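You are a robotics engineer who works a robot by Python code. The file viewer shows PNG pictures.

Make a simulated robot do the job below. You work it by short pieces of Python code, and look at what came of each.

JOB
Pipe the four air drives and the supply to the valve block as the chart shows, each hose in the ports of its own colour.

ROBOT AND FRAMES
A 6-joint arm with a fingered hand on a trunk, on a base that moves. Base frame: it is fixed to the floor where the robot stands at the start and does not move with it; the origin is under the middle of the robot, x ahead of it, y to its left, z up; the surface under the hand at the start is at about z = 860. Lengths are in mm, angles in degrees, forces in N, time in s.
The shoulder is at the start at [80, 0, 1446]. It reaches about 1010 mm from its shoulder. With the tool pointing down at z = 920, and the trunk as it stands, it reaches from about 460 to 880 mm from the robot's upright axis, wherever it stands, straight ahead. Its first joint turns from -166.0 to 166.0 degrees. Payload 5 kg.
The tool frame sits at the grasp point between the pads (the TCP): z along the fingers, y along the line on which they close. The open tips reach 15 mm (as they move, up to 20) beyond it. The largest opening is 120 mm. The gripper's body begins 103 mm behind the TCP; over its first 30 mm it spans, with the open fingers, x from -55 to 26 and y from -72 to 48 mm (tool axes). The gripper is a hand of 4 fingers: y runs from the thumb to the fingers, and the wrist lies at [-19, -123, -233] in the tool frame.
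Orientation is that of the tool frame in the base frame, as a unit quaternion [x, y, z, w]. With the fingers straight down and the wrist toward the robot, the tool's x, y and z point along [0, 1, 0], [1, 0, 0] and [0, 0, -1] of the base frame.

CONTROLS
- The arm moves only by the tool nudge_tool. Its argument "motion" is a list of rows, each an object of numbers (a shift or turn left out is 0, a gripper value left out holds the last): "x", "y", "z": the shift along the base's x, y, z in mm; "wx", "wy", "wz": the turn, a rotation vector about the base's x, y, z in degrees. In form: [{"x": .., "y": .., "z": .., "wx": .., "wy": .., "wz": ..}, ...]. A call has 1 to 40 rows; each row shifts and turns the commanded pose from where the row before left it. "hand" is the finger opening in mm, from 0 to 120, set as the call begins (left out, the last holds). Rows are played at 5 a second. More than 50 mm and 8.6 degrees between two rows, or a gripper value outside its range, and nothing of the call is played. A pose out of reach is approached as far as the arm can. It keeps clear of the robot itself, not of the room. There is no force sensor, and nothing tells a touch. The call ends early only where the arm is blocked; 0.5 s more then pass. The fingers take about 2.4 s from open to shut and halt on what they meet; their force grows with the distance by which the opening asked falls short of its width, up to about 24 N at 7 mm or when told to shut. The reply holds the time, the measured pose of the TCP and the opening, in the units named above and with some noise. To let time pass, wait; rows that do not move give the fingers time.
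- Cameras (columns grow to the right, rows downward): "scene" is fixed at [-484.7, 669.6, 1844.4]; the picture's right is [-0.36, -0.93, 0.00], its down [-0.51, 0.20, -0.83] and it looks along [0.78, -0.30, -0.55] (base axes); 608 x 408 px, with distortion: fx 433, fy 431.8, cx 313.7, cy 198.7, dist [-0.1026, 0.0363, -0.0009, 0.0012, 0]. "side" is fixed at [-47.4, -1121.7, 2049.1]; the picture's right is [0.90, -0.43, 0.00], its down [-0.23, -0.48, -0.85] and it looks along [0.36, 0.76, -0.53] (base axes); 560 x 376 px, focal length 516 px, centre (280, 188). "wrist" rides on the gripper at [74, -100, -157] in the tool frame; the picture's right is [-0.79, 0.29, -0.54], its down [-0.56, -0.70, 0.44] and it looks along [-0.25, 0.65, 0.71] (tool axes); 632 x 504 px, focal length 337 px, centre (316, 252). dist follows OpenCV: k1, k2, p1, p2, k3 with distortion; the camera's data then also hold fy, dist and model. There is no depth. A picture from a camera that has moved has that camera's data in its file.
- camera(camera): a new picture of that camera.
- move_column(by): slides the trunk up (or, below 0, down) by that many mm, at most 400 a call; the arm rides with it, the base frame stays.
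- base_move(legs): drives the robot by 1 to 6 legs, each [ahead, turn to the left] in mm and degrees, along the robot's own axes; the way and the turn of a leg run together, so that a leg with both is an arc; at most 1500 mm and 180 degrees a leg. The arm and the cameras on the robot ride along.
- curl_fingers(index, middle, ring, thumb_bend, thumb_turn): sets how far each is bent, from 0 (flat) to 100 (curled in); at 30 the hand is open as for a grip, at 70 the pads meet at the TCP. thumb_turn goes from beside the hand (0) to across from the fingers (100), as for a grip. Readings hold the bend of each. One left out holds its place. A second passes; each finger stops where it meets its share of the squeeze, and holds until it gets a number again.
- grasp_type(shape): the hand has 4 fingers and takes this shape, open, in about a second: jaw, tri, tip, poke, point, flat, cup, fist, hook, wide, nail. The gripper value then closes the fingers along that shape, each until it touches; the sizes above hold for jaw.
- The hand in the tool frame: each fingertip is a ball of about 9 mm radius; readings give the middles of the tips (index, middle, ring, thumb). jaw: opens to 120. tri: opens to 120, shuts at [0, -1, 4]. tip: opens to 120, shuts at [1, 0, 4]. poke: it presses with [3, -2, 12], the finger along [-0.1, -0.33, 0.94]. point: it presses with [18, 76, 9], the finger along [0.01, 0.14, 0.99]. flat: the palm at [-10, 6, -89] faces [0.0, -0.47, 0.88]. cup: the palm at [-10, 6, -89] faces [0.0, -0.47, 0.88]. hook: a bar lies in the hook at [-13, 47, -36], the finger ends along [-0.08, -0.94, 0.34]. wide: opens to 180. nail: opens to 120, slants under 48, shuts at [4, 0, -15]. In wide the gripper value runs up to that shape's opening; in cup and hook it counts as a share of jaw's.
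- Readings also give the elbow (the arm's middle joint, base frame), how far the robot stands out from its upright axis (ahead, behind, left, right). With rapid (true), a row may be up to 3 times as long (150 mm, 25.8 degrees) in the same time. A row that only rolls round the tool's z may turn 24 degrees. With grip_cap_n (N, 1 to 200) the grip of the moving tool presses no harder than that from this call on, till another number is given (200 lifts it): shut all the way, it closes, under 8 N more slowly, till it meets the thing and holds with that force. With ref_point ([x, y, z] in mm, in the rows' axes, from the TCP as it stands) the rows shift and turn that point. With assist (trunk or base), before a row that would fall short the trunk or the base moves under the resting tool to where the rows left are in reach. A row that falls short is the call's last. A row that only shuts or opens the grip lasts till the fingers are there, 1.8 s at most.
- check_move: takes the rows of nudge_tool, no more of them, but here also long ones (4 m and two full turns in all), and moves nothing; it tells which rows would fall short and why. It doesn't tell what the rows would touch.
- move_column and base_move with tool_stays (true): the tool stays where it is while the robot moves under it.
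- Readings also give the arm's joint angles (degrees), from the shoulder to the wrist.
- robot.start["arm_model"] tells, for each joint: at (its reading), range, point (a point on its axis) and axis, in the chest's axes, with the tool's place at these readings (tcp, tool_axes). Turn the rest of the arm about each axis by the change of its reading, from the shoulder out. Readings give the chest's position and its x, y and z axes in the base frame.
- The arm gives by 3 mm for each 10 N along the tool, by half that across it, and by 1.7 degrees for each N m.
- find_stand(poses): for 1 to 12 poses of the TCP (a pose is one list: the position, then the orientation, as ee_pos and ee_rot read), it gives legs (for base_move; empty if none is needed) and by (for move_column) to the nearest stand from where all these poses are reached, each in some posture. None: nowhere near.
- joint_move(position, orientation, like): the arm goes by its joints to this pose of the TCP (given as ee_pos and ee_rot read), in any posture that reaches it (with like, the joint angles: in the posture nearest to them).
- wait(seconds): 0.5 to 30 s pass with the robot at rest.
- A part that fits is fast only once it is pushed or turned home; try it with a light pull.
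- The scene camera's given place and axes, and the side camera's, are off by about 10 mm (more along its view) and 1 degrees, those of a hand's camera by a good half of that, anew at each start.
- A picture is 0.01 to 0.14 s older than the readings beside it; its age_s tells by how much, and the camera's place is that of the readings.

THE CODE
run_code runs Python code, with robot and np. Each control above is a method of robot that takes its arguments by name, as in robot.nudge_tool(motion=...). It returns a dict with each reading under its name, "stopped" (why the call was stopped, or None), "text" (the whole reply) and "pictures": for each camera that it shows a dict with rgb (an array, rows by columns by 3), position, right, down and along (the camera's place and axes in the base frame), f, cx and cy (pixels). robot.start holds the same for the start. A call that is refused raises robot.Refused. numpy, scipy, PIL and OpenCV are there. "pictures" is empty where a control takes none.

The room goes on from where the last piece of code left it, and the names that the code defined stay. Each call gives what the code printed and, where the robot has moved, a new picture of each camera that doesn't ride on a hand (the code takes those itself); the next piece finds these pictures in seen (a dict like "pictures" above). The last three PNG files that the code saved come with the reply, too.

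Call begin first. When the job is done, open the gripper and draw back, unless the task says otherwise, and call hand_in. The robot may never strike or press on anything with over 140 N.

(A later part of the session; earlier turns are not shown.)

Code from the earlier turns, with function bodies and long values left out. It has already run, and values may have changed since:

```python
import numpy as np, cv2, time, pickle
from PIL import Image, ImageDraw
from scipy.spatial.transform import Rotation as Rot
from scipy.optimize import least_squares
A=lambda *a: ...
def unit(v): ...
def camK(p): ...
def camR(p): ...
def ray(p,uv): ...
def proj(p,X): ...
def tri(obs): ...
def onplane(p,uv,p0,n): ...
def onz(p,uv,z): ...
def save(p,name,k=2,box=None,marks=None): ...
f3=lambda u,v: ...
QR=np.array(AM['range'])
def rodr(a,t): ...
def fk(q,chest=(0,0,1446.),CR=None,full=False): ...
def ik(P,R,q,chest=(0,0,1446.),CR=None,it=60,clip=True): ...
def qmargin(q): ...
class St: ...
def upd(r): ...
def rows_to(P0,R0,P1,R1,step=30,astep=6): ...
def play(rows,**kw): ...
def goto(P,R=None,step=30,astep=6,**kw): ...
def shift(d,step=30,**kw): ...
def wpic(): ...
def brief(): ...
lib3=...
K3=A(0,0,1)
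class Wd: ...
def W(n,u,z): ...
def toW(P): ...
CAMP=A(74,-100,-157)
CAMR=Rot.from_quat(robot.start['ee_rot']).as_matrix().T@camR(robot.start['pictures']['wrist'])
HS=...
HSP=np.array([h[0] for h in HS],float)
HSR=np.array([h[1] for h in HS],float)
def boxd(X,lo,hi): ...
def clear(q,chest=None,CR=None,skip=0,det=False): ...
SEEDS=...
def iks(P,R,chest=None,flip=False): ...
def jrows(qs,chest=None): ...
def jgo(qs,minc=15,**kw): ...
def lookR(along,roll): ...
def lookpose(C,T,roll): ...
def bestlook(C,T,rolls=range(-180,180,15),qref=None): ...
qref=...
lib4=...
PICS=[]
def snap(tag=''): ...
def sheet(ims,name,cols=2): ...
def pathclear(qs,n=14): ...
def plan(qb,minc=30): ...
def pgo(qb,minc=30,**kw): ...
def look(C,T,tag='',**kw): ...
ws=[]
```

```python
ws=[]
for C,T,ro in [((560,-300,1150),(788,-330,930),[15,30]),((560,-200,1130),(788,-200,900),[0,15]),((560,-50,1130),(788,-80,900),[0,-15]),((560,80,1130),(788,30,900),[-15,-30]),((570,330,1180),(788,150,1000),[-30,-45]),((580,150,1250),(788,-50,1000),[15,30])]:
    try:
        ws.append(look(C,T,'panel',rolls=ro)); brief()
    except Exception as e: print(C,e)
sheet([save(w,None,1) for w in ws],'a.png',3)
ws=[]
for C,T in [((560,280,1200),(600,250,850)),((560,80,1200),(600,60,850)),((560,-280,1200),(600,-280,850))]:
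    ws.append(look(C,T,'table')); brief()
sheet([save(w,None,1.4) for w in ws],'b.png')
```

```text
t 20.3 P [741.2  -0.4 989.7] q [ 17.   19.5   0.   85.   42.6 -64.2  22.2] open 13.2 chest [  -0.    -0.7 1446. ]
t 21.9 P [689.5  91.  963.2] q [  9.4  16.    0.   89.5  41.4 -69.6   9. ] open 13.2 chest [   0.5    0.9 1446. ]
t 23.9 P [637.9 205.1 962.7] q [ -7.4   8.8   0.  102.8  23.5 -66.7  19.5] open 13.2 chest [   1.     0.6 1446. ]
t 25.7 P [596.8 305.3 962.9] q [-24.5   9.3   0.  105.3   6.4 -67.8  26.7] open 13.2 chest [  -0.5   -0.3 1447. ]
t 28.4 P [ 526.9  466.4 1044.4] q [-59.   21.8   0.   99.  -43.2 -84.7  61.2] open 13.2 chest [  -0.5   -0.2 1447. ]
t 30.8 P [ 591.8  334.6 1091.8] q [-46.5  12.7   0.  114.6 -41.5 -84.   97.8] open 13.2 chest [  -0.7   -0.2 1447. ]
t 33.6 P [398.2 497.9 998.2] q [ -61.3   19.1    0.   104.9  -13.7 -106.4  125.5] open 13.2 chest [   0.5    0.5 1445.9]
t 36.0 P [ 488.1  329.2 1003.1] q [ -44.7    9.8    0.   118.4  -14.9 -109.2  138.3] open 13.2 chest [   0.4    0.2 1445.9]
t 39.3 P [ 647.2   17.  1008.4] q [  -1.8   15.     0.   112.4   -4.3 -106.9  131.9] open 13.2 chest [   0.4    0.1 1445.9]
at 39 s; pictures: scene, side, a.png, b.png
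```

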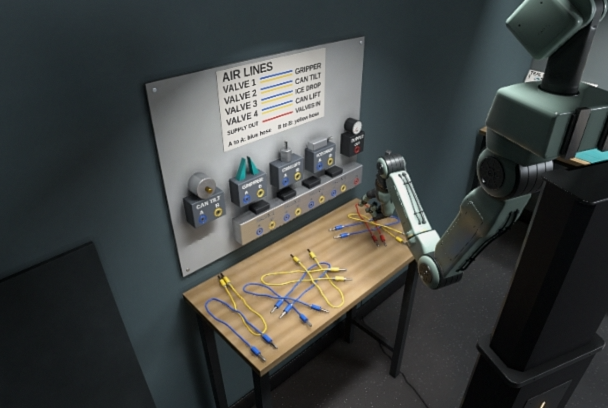

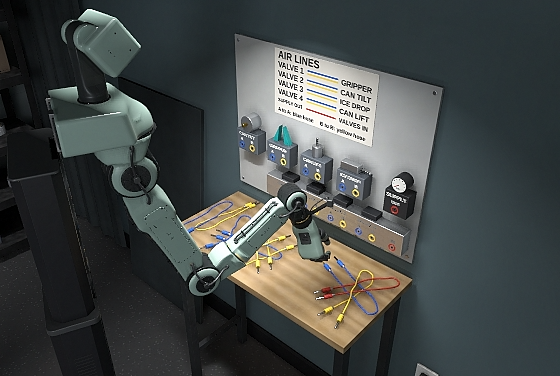

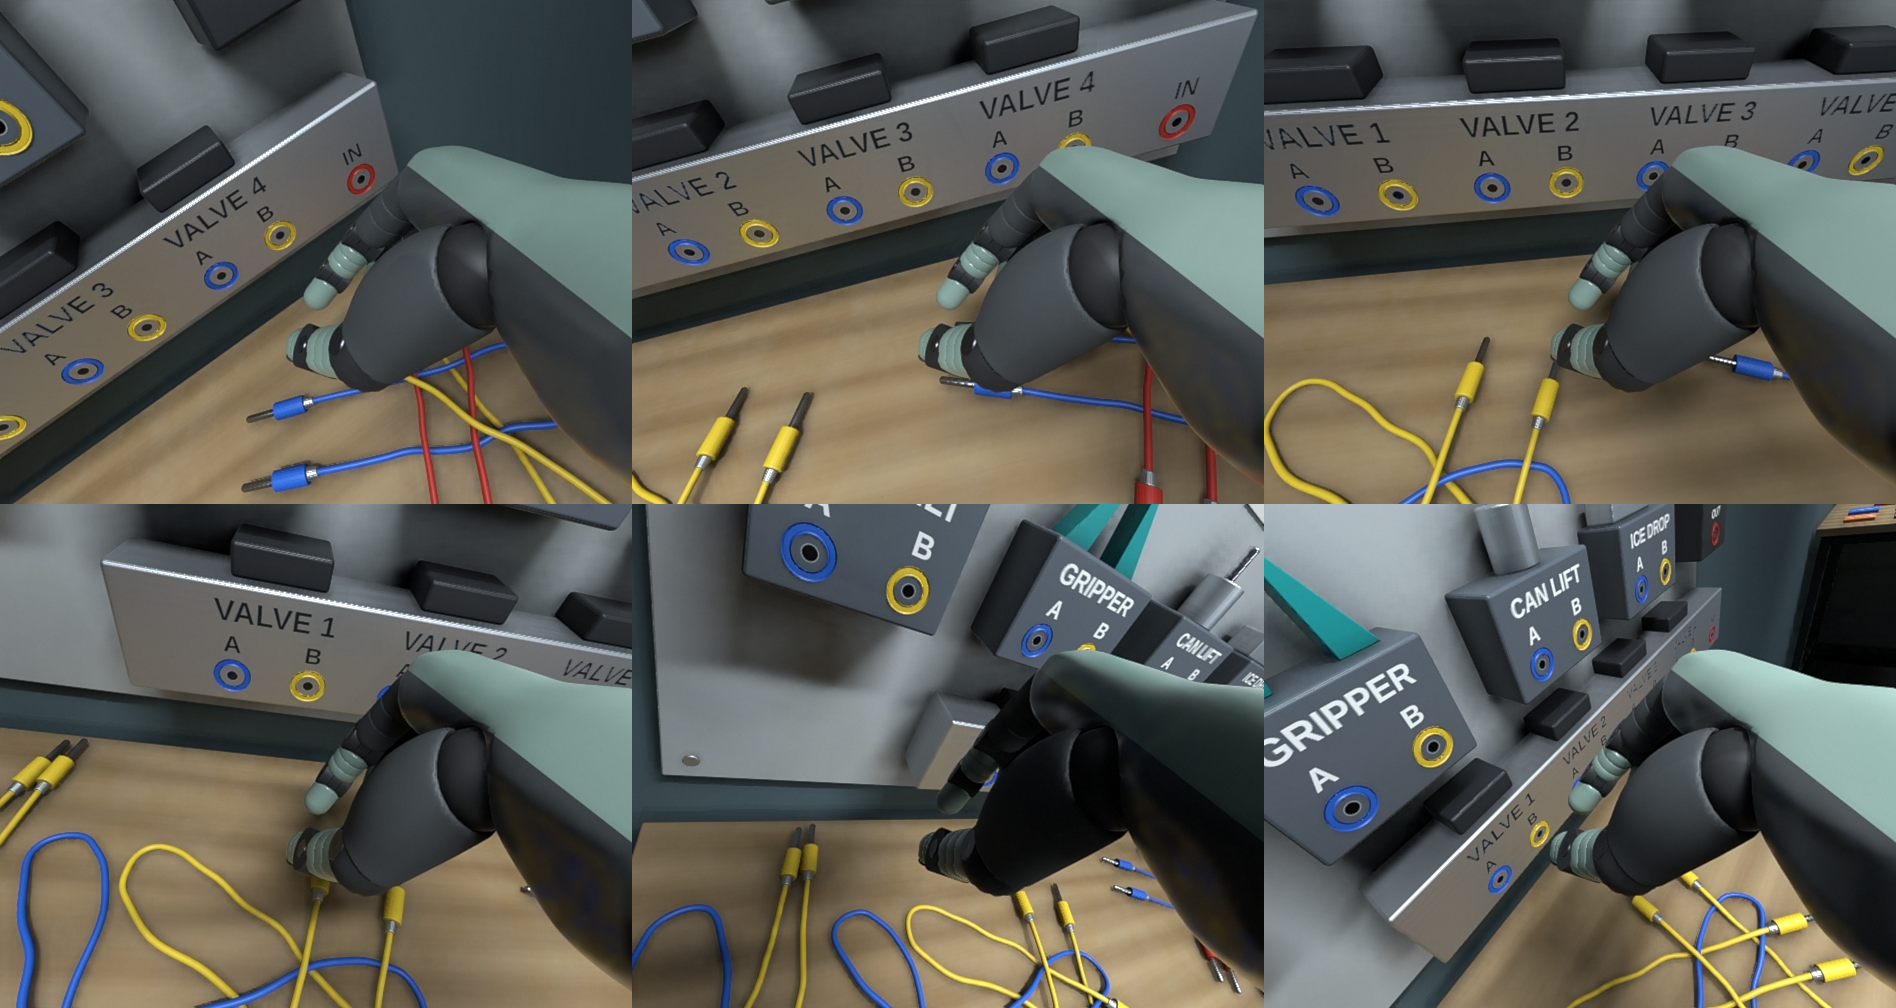

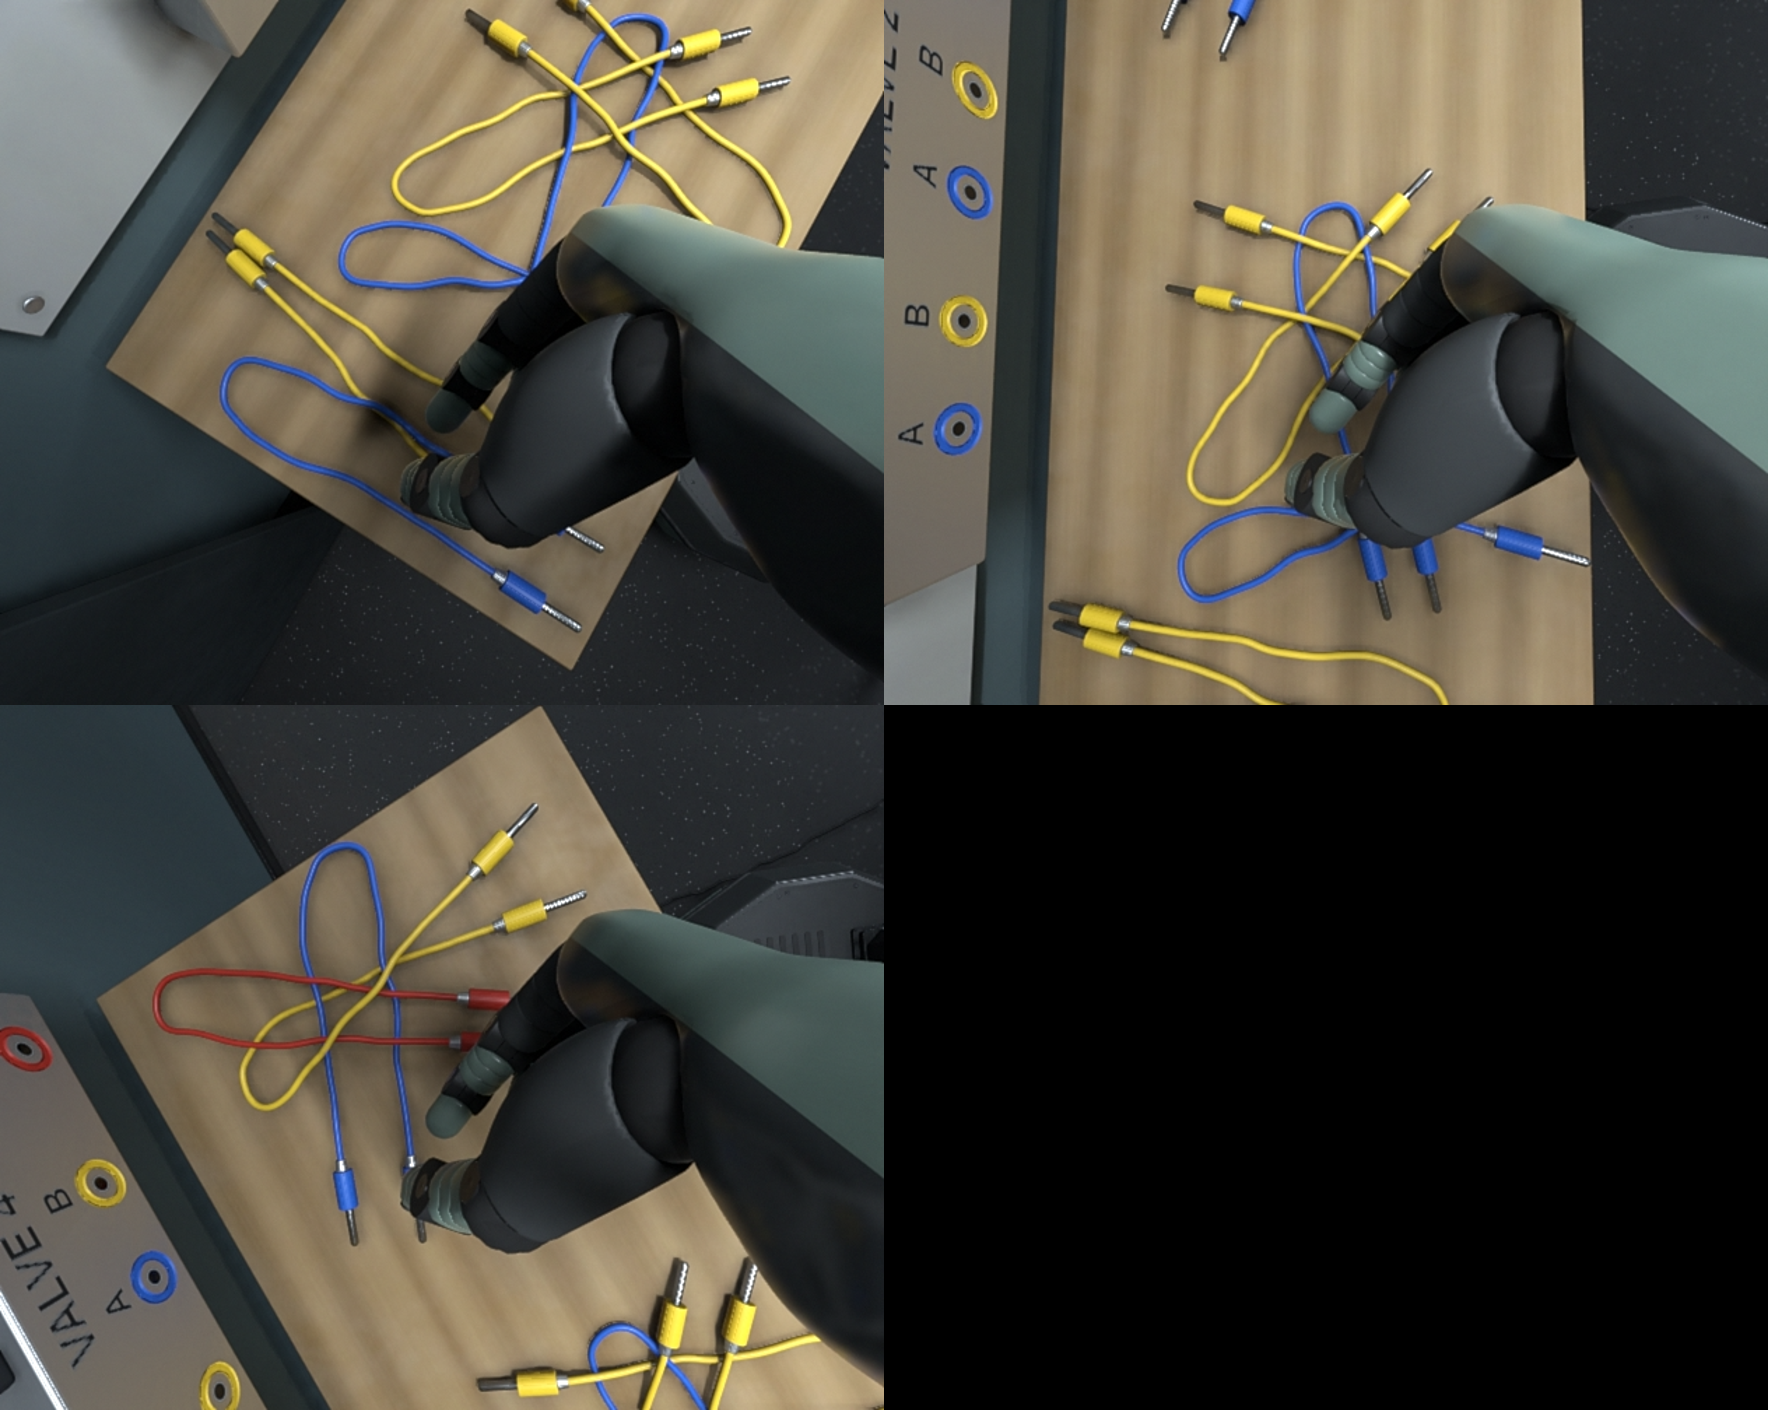

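```python
def t14(k,u,v): return ((u-(k%2)*884+.5)/1.4-.5,(v-(k//2)*705+.5)/1.4-.5)
def t1(k,u,v): return (u-(k%3)*632,v-(k//3)*504)
raw={0:dict(tiltA=(353,263),tiltB=(450,290),v1A=(604,523),v1B=(677,544)),
1:dict(tiltA=(905,224),tiltB=(1012,223),gripA=(1228,222),gripB=(1339,222),liftB=(1671,220),v1A=(1316,446)),
2:dict(gripB=(74,1239),liftA=(226,1086),liftB=(304,1009),iceA=(456,854),iceB=(535,776),v1A=(284,1345),v1B=(343,1287),v4B=(737,893),IN=(823,806)),
3:dict(OUT=(1251,827),IN=(1461,917),iceB=(1174,1121),iceA=(1146,1228),v3A=(1360,1294),v2B=(1333,1392))}
raw2={0:dict(v3A=(82,371),v3B=(147,327),v4A=(221,275),v4B=(280,235),IN=(360,178)),
1:dict(v2A=(689,252),v2B=(759,233),v3A=(844,210),v3B=(915,191),v4A=(1001,168),IN=(1177,121)),
2:dict(v1A=(1317,201),v1B=(1398,195),v2A=(1492,187),v2B=(1566,182),v4B=(1866,160)),
3:dict(v1A=(232,675),v1B=(307,686)),
4:dict(tiltA=(808,552),tiltB=(908,590),gripA=(1037,639)),
5:dict(gripA=(1352,807),gripB=(1433,746),liftA=(1542,664),liftB=(1582,634),iceA=(1641,588),iceB=(1665,572),v1A=(1500,878),v1B=(1539,833))}
raw3={1:dict(v2B=(975,90),v2A=(969,192),v1B=(964,320),v1A=(958,428)),2:dict(IN=(23,1049),v4B=(101,1183),v4A=(154,1277),v3B=(219,1391))}
OBS=[]
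for k,d in raw.items(): OBS+=[(k,n,t14(k,*uv)) for n,uv in d.items()]
for k,d in raw2.items(): OBS+=[(k+4,n,t1(k,*uv)) for n,uv in d.items()]
for k,d in raw3.items(): OBS+=[(k+10,n,t14(k,*uv)) for n,uv in d.items()]
def darkc(p,uv,r=5):
    g=p['rgb'].astype(float).mean(2); c=np.array(uv,float)
    for _ in range(3):
        x0,y0=np.round(c).astype(int); ys,xs=np.mgrid[y0-r-1:y0+r+2,x0-r-1:x0+r+2]
        m=np.hypot(xs-c[0],ys-c[1])<=r; G=g[np.clip(ys,0,g.shape[0]-1),np.clip(xs,0,g.shape[1]-1)]
        lo=G[m].min(); hi=np.percentile(G[m],80); wt=np.clip((lo+.65*(hi-lo)-G)/(.4*(hi-lo)),0,1)*m
        c=A((wt*xs).sum(),(wt*ys).sum())/wt.sum()
    return c
OB=[(k,n,darkc(PICS[k],uv,7 if n[0] in 'tgliO' and k!=9 else 5)) for k,n,uv in OBS]
print(max(np.linalg.norm(a[2]-np.array(b[2])) for a,b in zip(OB,OBS)))
names=sorted({n for _,n,_ in OB if n!='OUT'})
X0={n:tri([(PICS[k],uv) for k,m,uv in OB if m==n])[0] for n in names}
def corr(p,x):
    R=camR(p); q=dict(p); R2=R@Rot.from_rotvec(np.radians(x[3:6])).as_matrix()
    q['position']=p['position']+R@x[:3]; q['right'],q['down'],q['along']=R2.T
    return q
def res(x):
    cs={k:corr(PICS[k],x) for k in {o[0] for o in OB}}
    return np.concatenate([proj(cs[k],x[6+3*names.index(n):9+3*names.index(n)])-uv for k,n,uv in OB if n!='OUT']+[x[:3]/20,x[3:6]/2])
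x=np.r_[np.zeros(6),np.concatenate([X0[n] for n in names])]
print('rms0',np.sqrt(np.mean(res(x)**2)))
so=least_squares(res,x,loss='soft_l1'); x=so.x; print('rms',np.sqrt(np.mean(res(x)**2)),x[:6])
print('sd',np.sqrt(np.diag(np.linalg.inv(so.jac.T@so.jac)))[:9]*np.sqrt(np.mean(res(x)**2)))
for n in names: print(n,toW(x[6+3*names.index(n):9+3*names.index(n)]))
rr=res(x)[:-6].reshape(-1,2)
OBn=[o for o in OB if o[1]!='OUT']
for k in sorted({o[0] for o in OB}):
    e=np.array([r for r,o in zip(rr,OBn) if o[0]==k]); print(k,e.mean(0),e.std(0))
for p in PICS[:6]: print(p['R'].T@(p['position']-p['P']), np.degrees(Rot.from_matrix(CAMR.T@p['R'].T@camR(p)).as_rotvec()))
```

```text
2.708122580045264
rms0 2.078420096323349
rms 0.48346403221343903 [ 2.39  2.3  -3.17 -0.01 -0.24 -0.04]
sd [0.54 0.41 0.29 0.08 0.1  0.04 1.04 0.34 0.74]
IN [ 764.37 -384.24  990.98]
gripA [ 766.68  147.31 1135.43]
gripB [ 766.55   94.04 1135.6 ]
iceA [ 764.5  -172.18 1136.1 ]
iceB [ 763.98 -226.04 1136.2 ]
liftA [ 766.57  -12.29 1135.59]
liftB [ 765.98  -66.77 1135.76]
tiltA [ 767.9   308.89 1135.07]
tiltB [ 766.79  253.79 1135.71]
v1A [766.64 107.69 989.64]
v1B [766.45  53.47 989.7 ]
v2A [765.07 -13.02 990.97]
v2B [764.63 -66.73 991.28]
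v3A [ 765.55 -132.18  990.62]
v3B [ 765.18 -186.51  990.6 ]
v4A [ 765.1  -252.48  990.53]
v4B [ 764.52 -306.6   990.79]
0 [-0.89  0.82] [0.35 0.1 ]
1 [-0.06 -0.15] [0.5  0.28]
2 [-0.11 -0.11] [0.44 0.32]
3 [ 0.22 -0.54] [0.29 0.15]
4 [-0.04 -0.22] [0.23 0.1 ]
5 [0.16 0.21] [0.25 0.2 ]
6 [-0.35  0.14] [0.21 0.46]
7 [ 0.68 -1.14] [0.04 0.05]
8 [ 0.17 -0.02] [0.09 0.24]
9 [0.59 0.23] [0.51 0.21]
11 [-0.43  0.01] [0.26 0.37]
12 [0.23 0.39] [0.21 0.37]
[  75.91  -98.61 -157.74] [ 0.07 -0.13  0.  ]
[  74.65  -98.96 -158.32] [-0.09 -0.24  0.01]
[  74.66 -100.33 -157.21] [-0.06 -0.16  0.09]
[  72.55 -101.41 -157.68] [-0.02 -0.28  0.17]
[  74.11  -99.44 -156.57] [-0.02 -0.25 -0.04]
[  75.27 -100.12 -156.4 ] [-0.07 -0.05  0.08]
at 39 s; pictures: none, as the robot has not moved
```

```python
shift([0,0,20])
for i in range(10):
    r=robot.camera(camera='wrist'); w=r['pictures']['wrist']
    r2=upd(robot.wait(seconds=0.5))
    print(r2['t'],w['position'],w['along'].round(4)*100,St.P,St.chest,r2['robot x, y, heading'],darkc(w,proj(corr(w,x),x[6+3*names.index('v4A'):9+3*names.index('v4A')])))
print(r.keys())
```

```text
40.3 [ 624.   -29.4 1220.6] [ 10.4    3.76 -99.39] [ 646.7   17.5 1027.6] [   0.5    0.4 1445.9] [-0.3, 0.6, -0.1] [127.59 394.32]
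40.8 [ 624.1  -29.6 1220.4] [ 10.45   3.81 -99.38] [ 646.7   17.6 1027.5] [   0.5    0.4 1445.9] [-0.3, 0.6, -0.1] [127.7  394.34]
41.3 [ 624.1  -29.6 1220.3] [ 10.45   3.81 -99.38] [ 646.7   17.6 1027.5] [   0.5    0.4 1445.9] [-0.3, 0.6, -0.1] [127.56 394.3 ]
41.9 [ 624.1  -29.6 1220.3] [ 10.45   3.81 -99.38] [ 646.7   17.6 1027.5] [   0.5    0.4 1445.9] [-0.3, 0.6, -0.1] [127.55 394.31]
42.4 [ 624.1  -29.6 1220.4] [ 10.45   3.81 -99.38] [ 646.7   17.6 1027.5] [   0.5    0.4 1445.9] [-0.3, 0.6, -0.1] [127.58 394.29]
42.9 [ 624.1  -29.6 1220.4] [ 10.45   3.81 -99.38] [ 646.7   17.6 1027.5] [   0.5    0.4 1445.9] [-0.3, 0.6, -0.1] [127.58 394.26]
43.4 [ 624.1  -29.6 1220.4] [ 10.45   3.81 -99.38] [ 646.7   17.6 1027.5] [   0.5    0.4 1445.9] [-0.3, 0.6, -0.1] [127.59 394.28]
43.9 [ 624.1  -29.6 1220.4] [ 10.45   3.81 -99.38] [ 646.7   17.6 1027.5] [   0.5    0.4 1445.9] [-0.3, 0.6, -0.1] [127.59 394.28]
44.4 [ 624.1  -29.6 1220.4] [ 10.45   3.81 -99.38] [ 646.7   17.6 1027.5] [   0.5    0.4 1445.9] [-0.3, 0.6, -0.1] [127.6 394.3]
44.9 [ 624.1  -29.6 1220.4] [ 10.45   3.81 -99.38] [ 646.7   17.6 1027.5] [   0.5    0.4 1445.9] [-0.3, 0.6, -0.1] [127.59 394.29]
dict_keys(['stopped', 'text', 'taken', 'pictures'])
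at 45 s; pictures: scene, side
```

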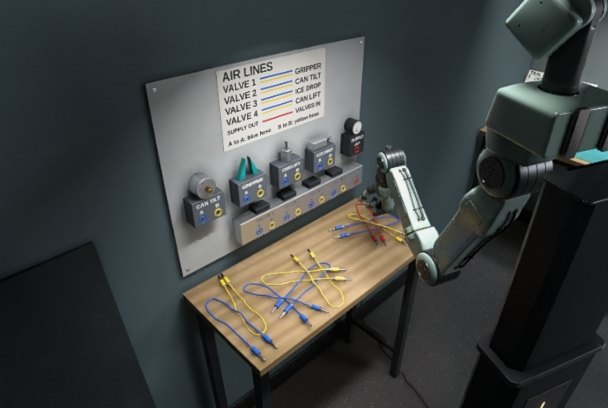

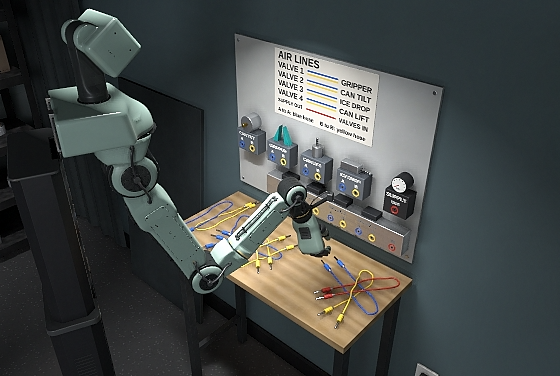

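```python
def blend(p,a):
    q=dict(p); q['position']=(1-a)*p['position']+a*(p['P']+p['R']@CAMP)
    R1=Rot.from_matrix(camR(p)); R2=Rot.from_matrix(p['R']@CAMR)
    R=(Rot.from_rotvec(a*(R2*R1.inv()).as_rotvec())*R1).as_matrix(); q['right'],q['down'],q['along']=R.T
    return q
CAMR=Rot.from_matrix([p['R'].T@camR(p) for p in PICS]).mean().as_matrix()
CAMP=np.mean([p['R'].T@(p['position']-p['P']) for p in PICS],0); print(CAMP)
def portsof(y):
    yaw,face,u0,zu,zl,uv,pd,pv,ab,uin,uout=y
    n=A(np.cos(np.radians(yaw)),np.sin(np.radians(yaw)),0); u=np.cross(K3,n); D={}
    for i,k in enumerate(['tilt','grip','lift','ice']):
        D[k+'A']=n*face+u*(u0-pd*i+ab/2)+K3*zu; D[k+'B']=n*face+u*(u0-pd*i-ab/2)+K3*zu
    for i in range(4):
        D['v%dA'%(i+1)]=n*face+u*(uv-pv*i+ab/2)+K3*zl; D['v%dB'%(i+1)]=n*face+u*(uv-pv*i-ab/2)+K3*zl
    D['IN']=n*face+u*uin+K3*zl; D['OUT']=n*face+u*uout+K3*zu
    return D
ks=sorted({o[0] for o in OB})
for a in (0,.5,1):
    B={k:blend(PICS[k],a) for k in ks}
    def res2(x):
        D=portsof(x[6:17]); e=x[17:].reshape(-1,6)
        cs={k:corr(corr(B[k],x[:6]),e[i]) for i,k in enumerate(ks)}
        return np.concatenate([(proj(cs[k],D[n])-uv)/.25 for k,n,uv in OB]+[x[:3]/6,x[3:6]/.6,(e/[.5,.5,.5,.08,.08,.08]).ravel()])
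    x2=np.r_[x[:6],23.4,766,281,1135.6,990.6,80.5,160,120,54,-384,-360,np.zeros(6*len(ks))]
    so=least_squares(res2,x2,loss='soft_l1'); print(a,so.cost,so.x[:17],so.x[17:].reshape(-1,6).std(0))
    if a==.5: XB=so.x.copy(); print(np.sqrt(np.diag(np.linalg.inv(so.jac.T@so.jac)))[:17])
```

```text
[  74.16 -100.26 -157.21]
0 33.91036452498281 [   2.06    2.02   -2.81   -0.12   -0.23   -0.07   23.3   765.94  282.39 1135.33  990.1    82.37  160.16  120.19   54.04 -383.43 -373.35] [0.33 0.44 0.29 0.03 0.04 0.04]
0.5 32.68013577707494 [   2.44    1.84   -2.74   -0.11   -0.22   -0.07   23.29  765.76  281.64 1135.26  990.19   81.72  160.05  120.09   54.01 -383.66 -373.47] [0.26 0.31 0.28 0.03 0.04 0.04]
[0.36 0.5  0.84 0.06 0.06 0.05 0.07 0.54 0.9  0.73 0.69 0.82 0.21 0.15 0.09 1.05 1.1 ]
1 43.65876195975393 [   2.77    1.68   -2.68   -0.1    -0.21   -0.06   23.28  765.64  281.06 1135.21  990.26   81.23  159.98  120.02   53.97 -383.82 -373.55] [0.34 0.56 0.35 0.06 0.04 0.06]
at 45 s; pictures: none, as the robot has not moved
```

```python
XC=XB[:6].copy(); PORT=portsof(XB[6:17])
Wd.n=A(np.cos(np.radians(XB[6])),np.sin(np.radians(XB[6])),0); Wd.u=np.cross(K3,Wd.n); Wd.face=XB[7]; Wd.wall=815.; Wd.zt=860.
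def cal(p): return corr(blend(p,.5),XC)
C={k:cal(PICS[k]) for k in range(len(PICS))}
print('corner',*(lambda t:(toW(t[0]),t[1]))(tri([(C[0],t14(0,250,481)),(C[1],t14(1,997,518)),(C[10],t14(0,107,367))])))
print('corner',*(lambda t:(toW(t[0]),t[1]))(tri([(C[3],t14(3,1541,903)),(C[12],t14(2,97,999))])))
for nm,o in dict(tip=[(C[10],t14(0,468,13)),(C[11],t14(1,1166,288)),(C[6],t1(2,1487,338))],sl0=[(C[10],t14(0,508,37)),(C[11],t14(1,1214,298)),(C[6],t1(2,1469,381))],
   hub=[(C[10],t14(0,525,50)),(C[11],t14(1,1238,302)),(C[6],t1(2,1462,403))],
   sl1=[(C[10],t14(0,701,43)),(C[11],t14(1,1391,211)),(C[12],t14(2,673,1324))]).items():
    X,e=tri(o); print(nm,toW(X),e)
print('panel',*(lambda t:(toW(t[0]),t[1]))(tri([(C[0],t14(0,267,439)),(C[1],t14(1,990,465)),(C[10],t14(0,46,335))])))
def ortho(p,n0,n1,u0,u1,z,k=2):
    us=np.arange(u1,u0,-1/k); ns=np.arange(n1,n0,-1/k)
    U,N=np.meshgrid(us,ns); X=N[...,None]*Wd.n+U[...,None]*Wd.u+K3*z
    c=(X.reshape(-1,3)-p['position'])@camR(p)
    if 'dist' in p: uv=proj(p,X.reshape(-1,3))
    else: uv=c[:,:2]/c[:,2:]*p['f']+[p['cx'],p['cy']]
    uv[c[:,2]<=0]=-10
    uv=uv.reshape(*U.shape,2).astype(np.float32)
    return cv2.remap(p['rgb'],uv[...,0],uv[...,1],cv2.INTER_CUBIC)
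save(PICS[6],'a.png',6,(170,320,320,450)); save(PICS[8],'b.png',8,(130,0,320,130))
```

```text
corner [813.99 394.85 860.04] [0.8, 0.2, 0.7]
corner [ 785.16 -432.43  898.37] [0.2, 0.2]
tip [720.01  14.15 864.11] [0.7, 0.4, 0.5]
sl0 [678.9   23.68 871.64] [0.4, 0.4, 0.1]
hub [661.76  26.97 871.54] [0.1, 0.7, 0.7]
sl1 [550.79 -35.85 874.03] [0.4, 0.2, 0.5]
panel [815.52 378.76 921.96] [1.0, 0.7, 1.2]
at 45 s; pictures: a.png, b.png
```

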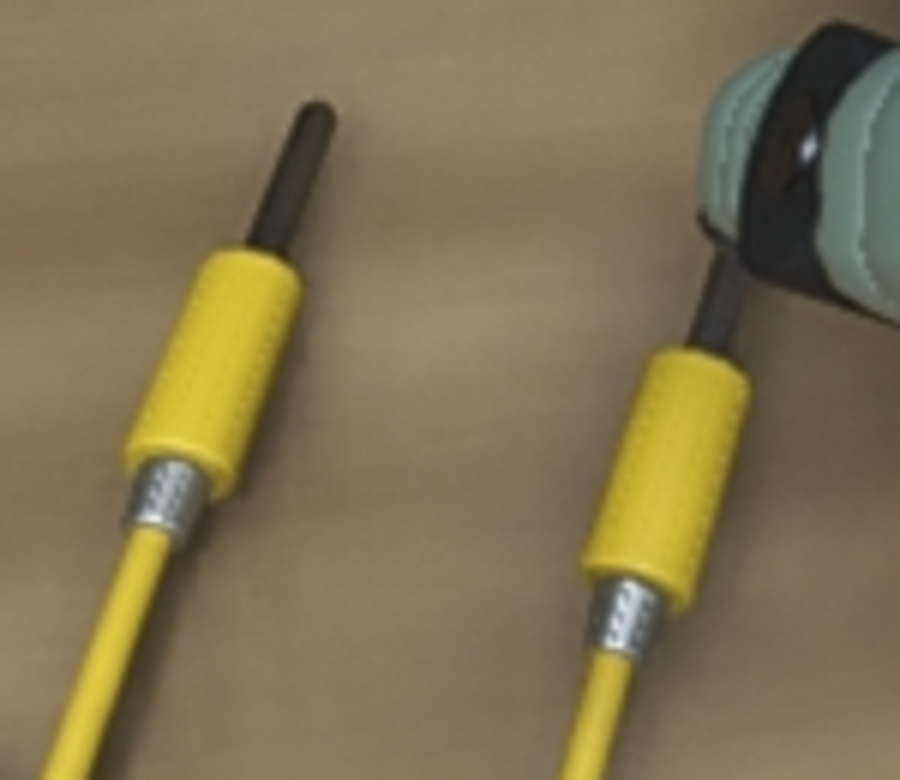

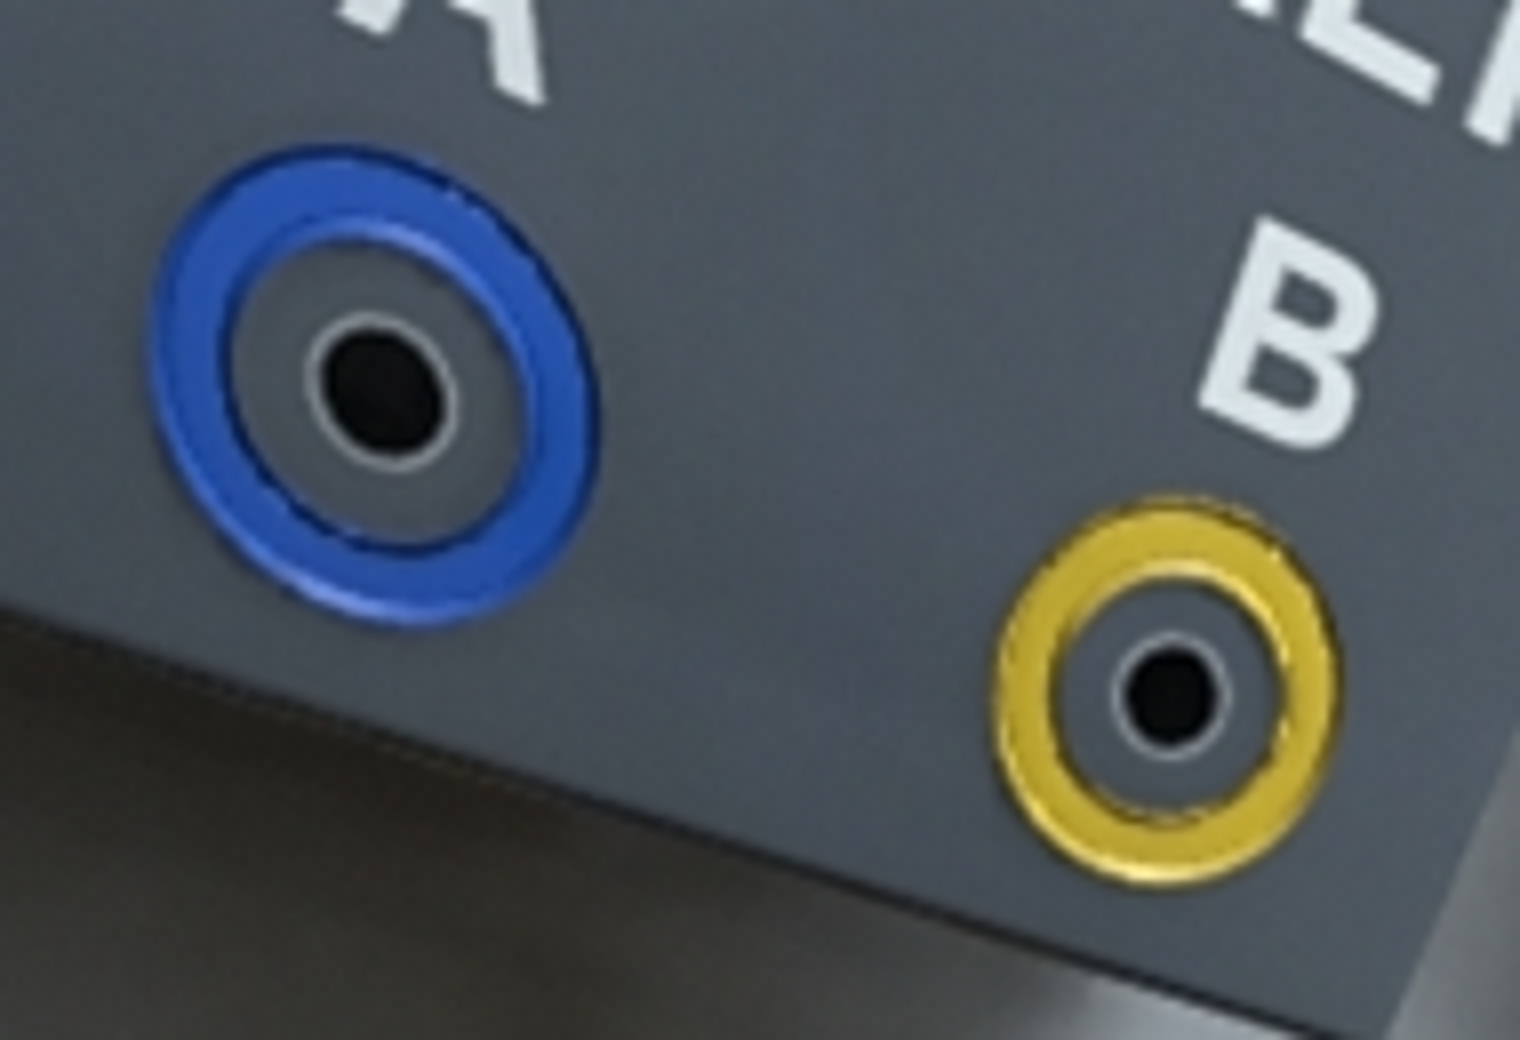

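```python
lib5=r'''
HMASK=np.zeros((504,632),np.uint8)
cv2.fillPoly(HMASK,[np.array([(632,172),(560,170),(455,140),(410,142),(385,170),(330,235),(298,290),(300,312),(280,335),(282,368),(320,385),(360,398),(400,392),(490,340),(520,395),(632,490)],np.int32)],1)
def mosaic(ps,n0,n1,u0,u1,z=864,k=2,grid=50):
    best=None
    for p in ps:
        c=cal(p); im=ortho(c,n0,n1,u0,u1,z,k)
        wt=cv2.distanceTransform(np.pad(1-HMASK,1),cv2.DIST_L2,3)[1:-1,1:-1]
        m=dict(c); m['rgb']=np.clip(wt,0,90).astype(np.float32)/(c['position'][2]-z)
        w=ortho(m,n0,n1,u0,u1,z,k)
        if best is None: best=im; bw=w
        else: s=w>bw; best[s]=im[s]; bw=np.maximum(bw,w)
    return gridim(best,n0,n1,u0,u1,k,grid)
def gridim(a,n0,n1,u0,u1,k,grid=50):
    im=Image.fromarray(a); d=ImageDraw.Draw(im)
    for n in range(int(np.ceil(n0/grid))*grid,int(n1),grid):
        d.text((2,(n1-n)*k-5),str(n),fill=(255,255,255))
        for u in range(int(np.ceil(u0/grid))*grid,int(u1),grid):
            x,y=(u1-u)*k,(n1-n)*k; d.line([x-2,y,x+2,y],fill=(255,255,255)); d.line([x,y-2,x,y+2],fill=(255,255,255))
    for u in range(int(np.ceil(u0/grid))*grid,int(u1),grid): d.text(((u1-u)*k-8,2),str(u),fill=(255,255,255))
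    return im
def lookat(C,T,px=(215,200),tag='',**kw):
    # camera at C, with T at the pixel px (clear of the hand)
    C=W(*C); T=W(*T); v=unit([px[0]-316,px[1]-252,336.6]); Rv=Rot.align_vectors([[0,0,1]],[v])[0].as_matrix()
    best=None
    for ro in kw.get('rolls',range(-180,180,15)):
        R=lookR(T-C,ro)@CAMR@Rv@CAMR.T; P=C-R@CAMP
        q,e=ik(P,R,St.q,St.chest,St.CR)
        if e>.5: continue
        c=clear(q); m=qmargin(q)
        if c<30 or m<3 or abs(q[5])<15: continue
        sc=np.abs(q-St.q).max()-min(m,20)*2-min(c,80)*.5
        if best is None or sc<best[0]: best=(sc,q)
    pgo(best[1]); return snap(tag)
'''
open('lib5.py','w').write(lib5); exec(lib5)
ws=[]
for C_,T in [((570,-290,1150),(620,-310,860)),((500,-280,1150),(520,-280,860)),((520,20,1140),(540,20,860)),((540,150,1140),(560,150,860)),((520,300,1140),(540,300,860)),((640,280,1150),(700,280,860))]:
    ws.append(lookat(C_,T,tag='table')); brief()
mosaic(ws+PICS[10:13],400,830,-60,410,k=3).save('a.png'); mosaic(ws+PICS[10:13],400,830,-480,-60,k=3).save('b.png')
```

```text
t 46.5 P [645.1  45.6 968. ] q [  -1.7   17.6    0.   103.7    5.2 -110.   150.1] open 13.2 chest [   0.6    0.4 1445.9]
t 52.5 P [ 608.7 -141.2  972.4] q [  12.1   31.8    0.    84.    -2.5 -111.6  -46.1] open 13.2 chest [   0.6    0.2 1445.9]
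t 56.0 P [567.5 208.  965.2] q [ -28.8   26.7    0.    91.    -5.3 -111.6  -66. ] open 13.2 chest [   0.6    0.5 1445.9]
t 58.2 P [533.3 384.1 968.5] q [ -46.    34.     0.    78.9   -5.2 -105.7  -79. ] open 13.2 chest [   0.7    0.4 1445.9]
t 60.4 P [446.1 534.6 964.2] q [-61.4  42.6   0.   62.   -6.4 -97.8 -78. ] open 13.2 chest [   0.7   -0.8 1446. ]
t 63.2 P [503.  614.4 982.8] q [ -60.9   46.7    0.    54.9   -6.3  -87.7 -137.7] open 13.2 chest [   1.   -1. 1446.]
at 63 s; pictures: scene, side, a.png, b.png
```

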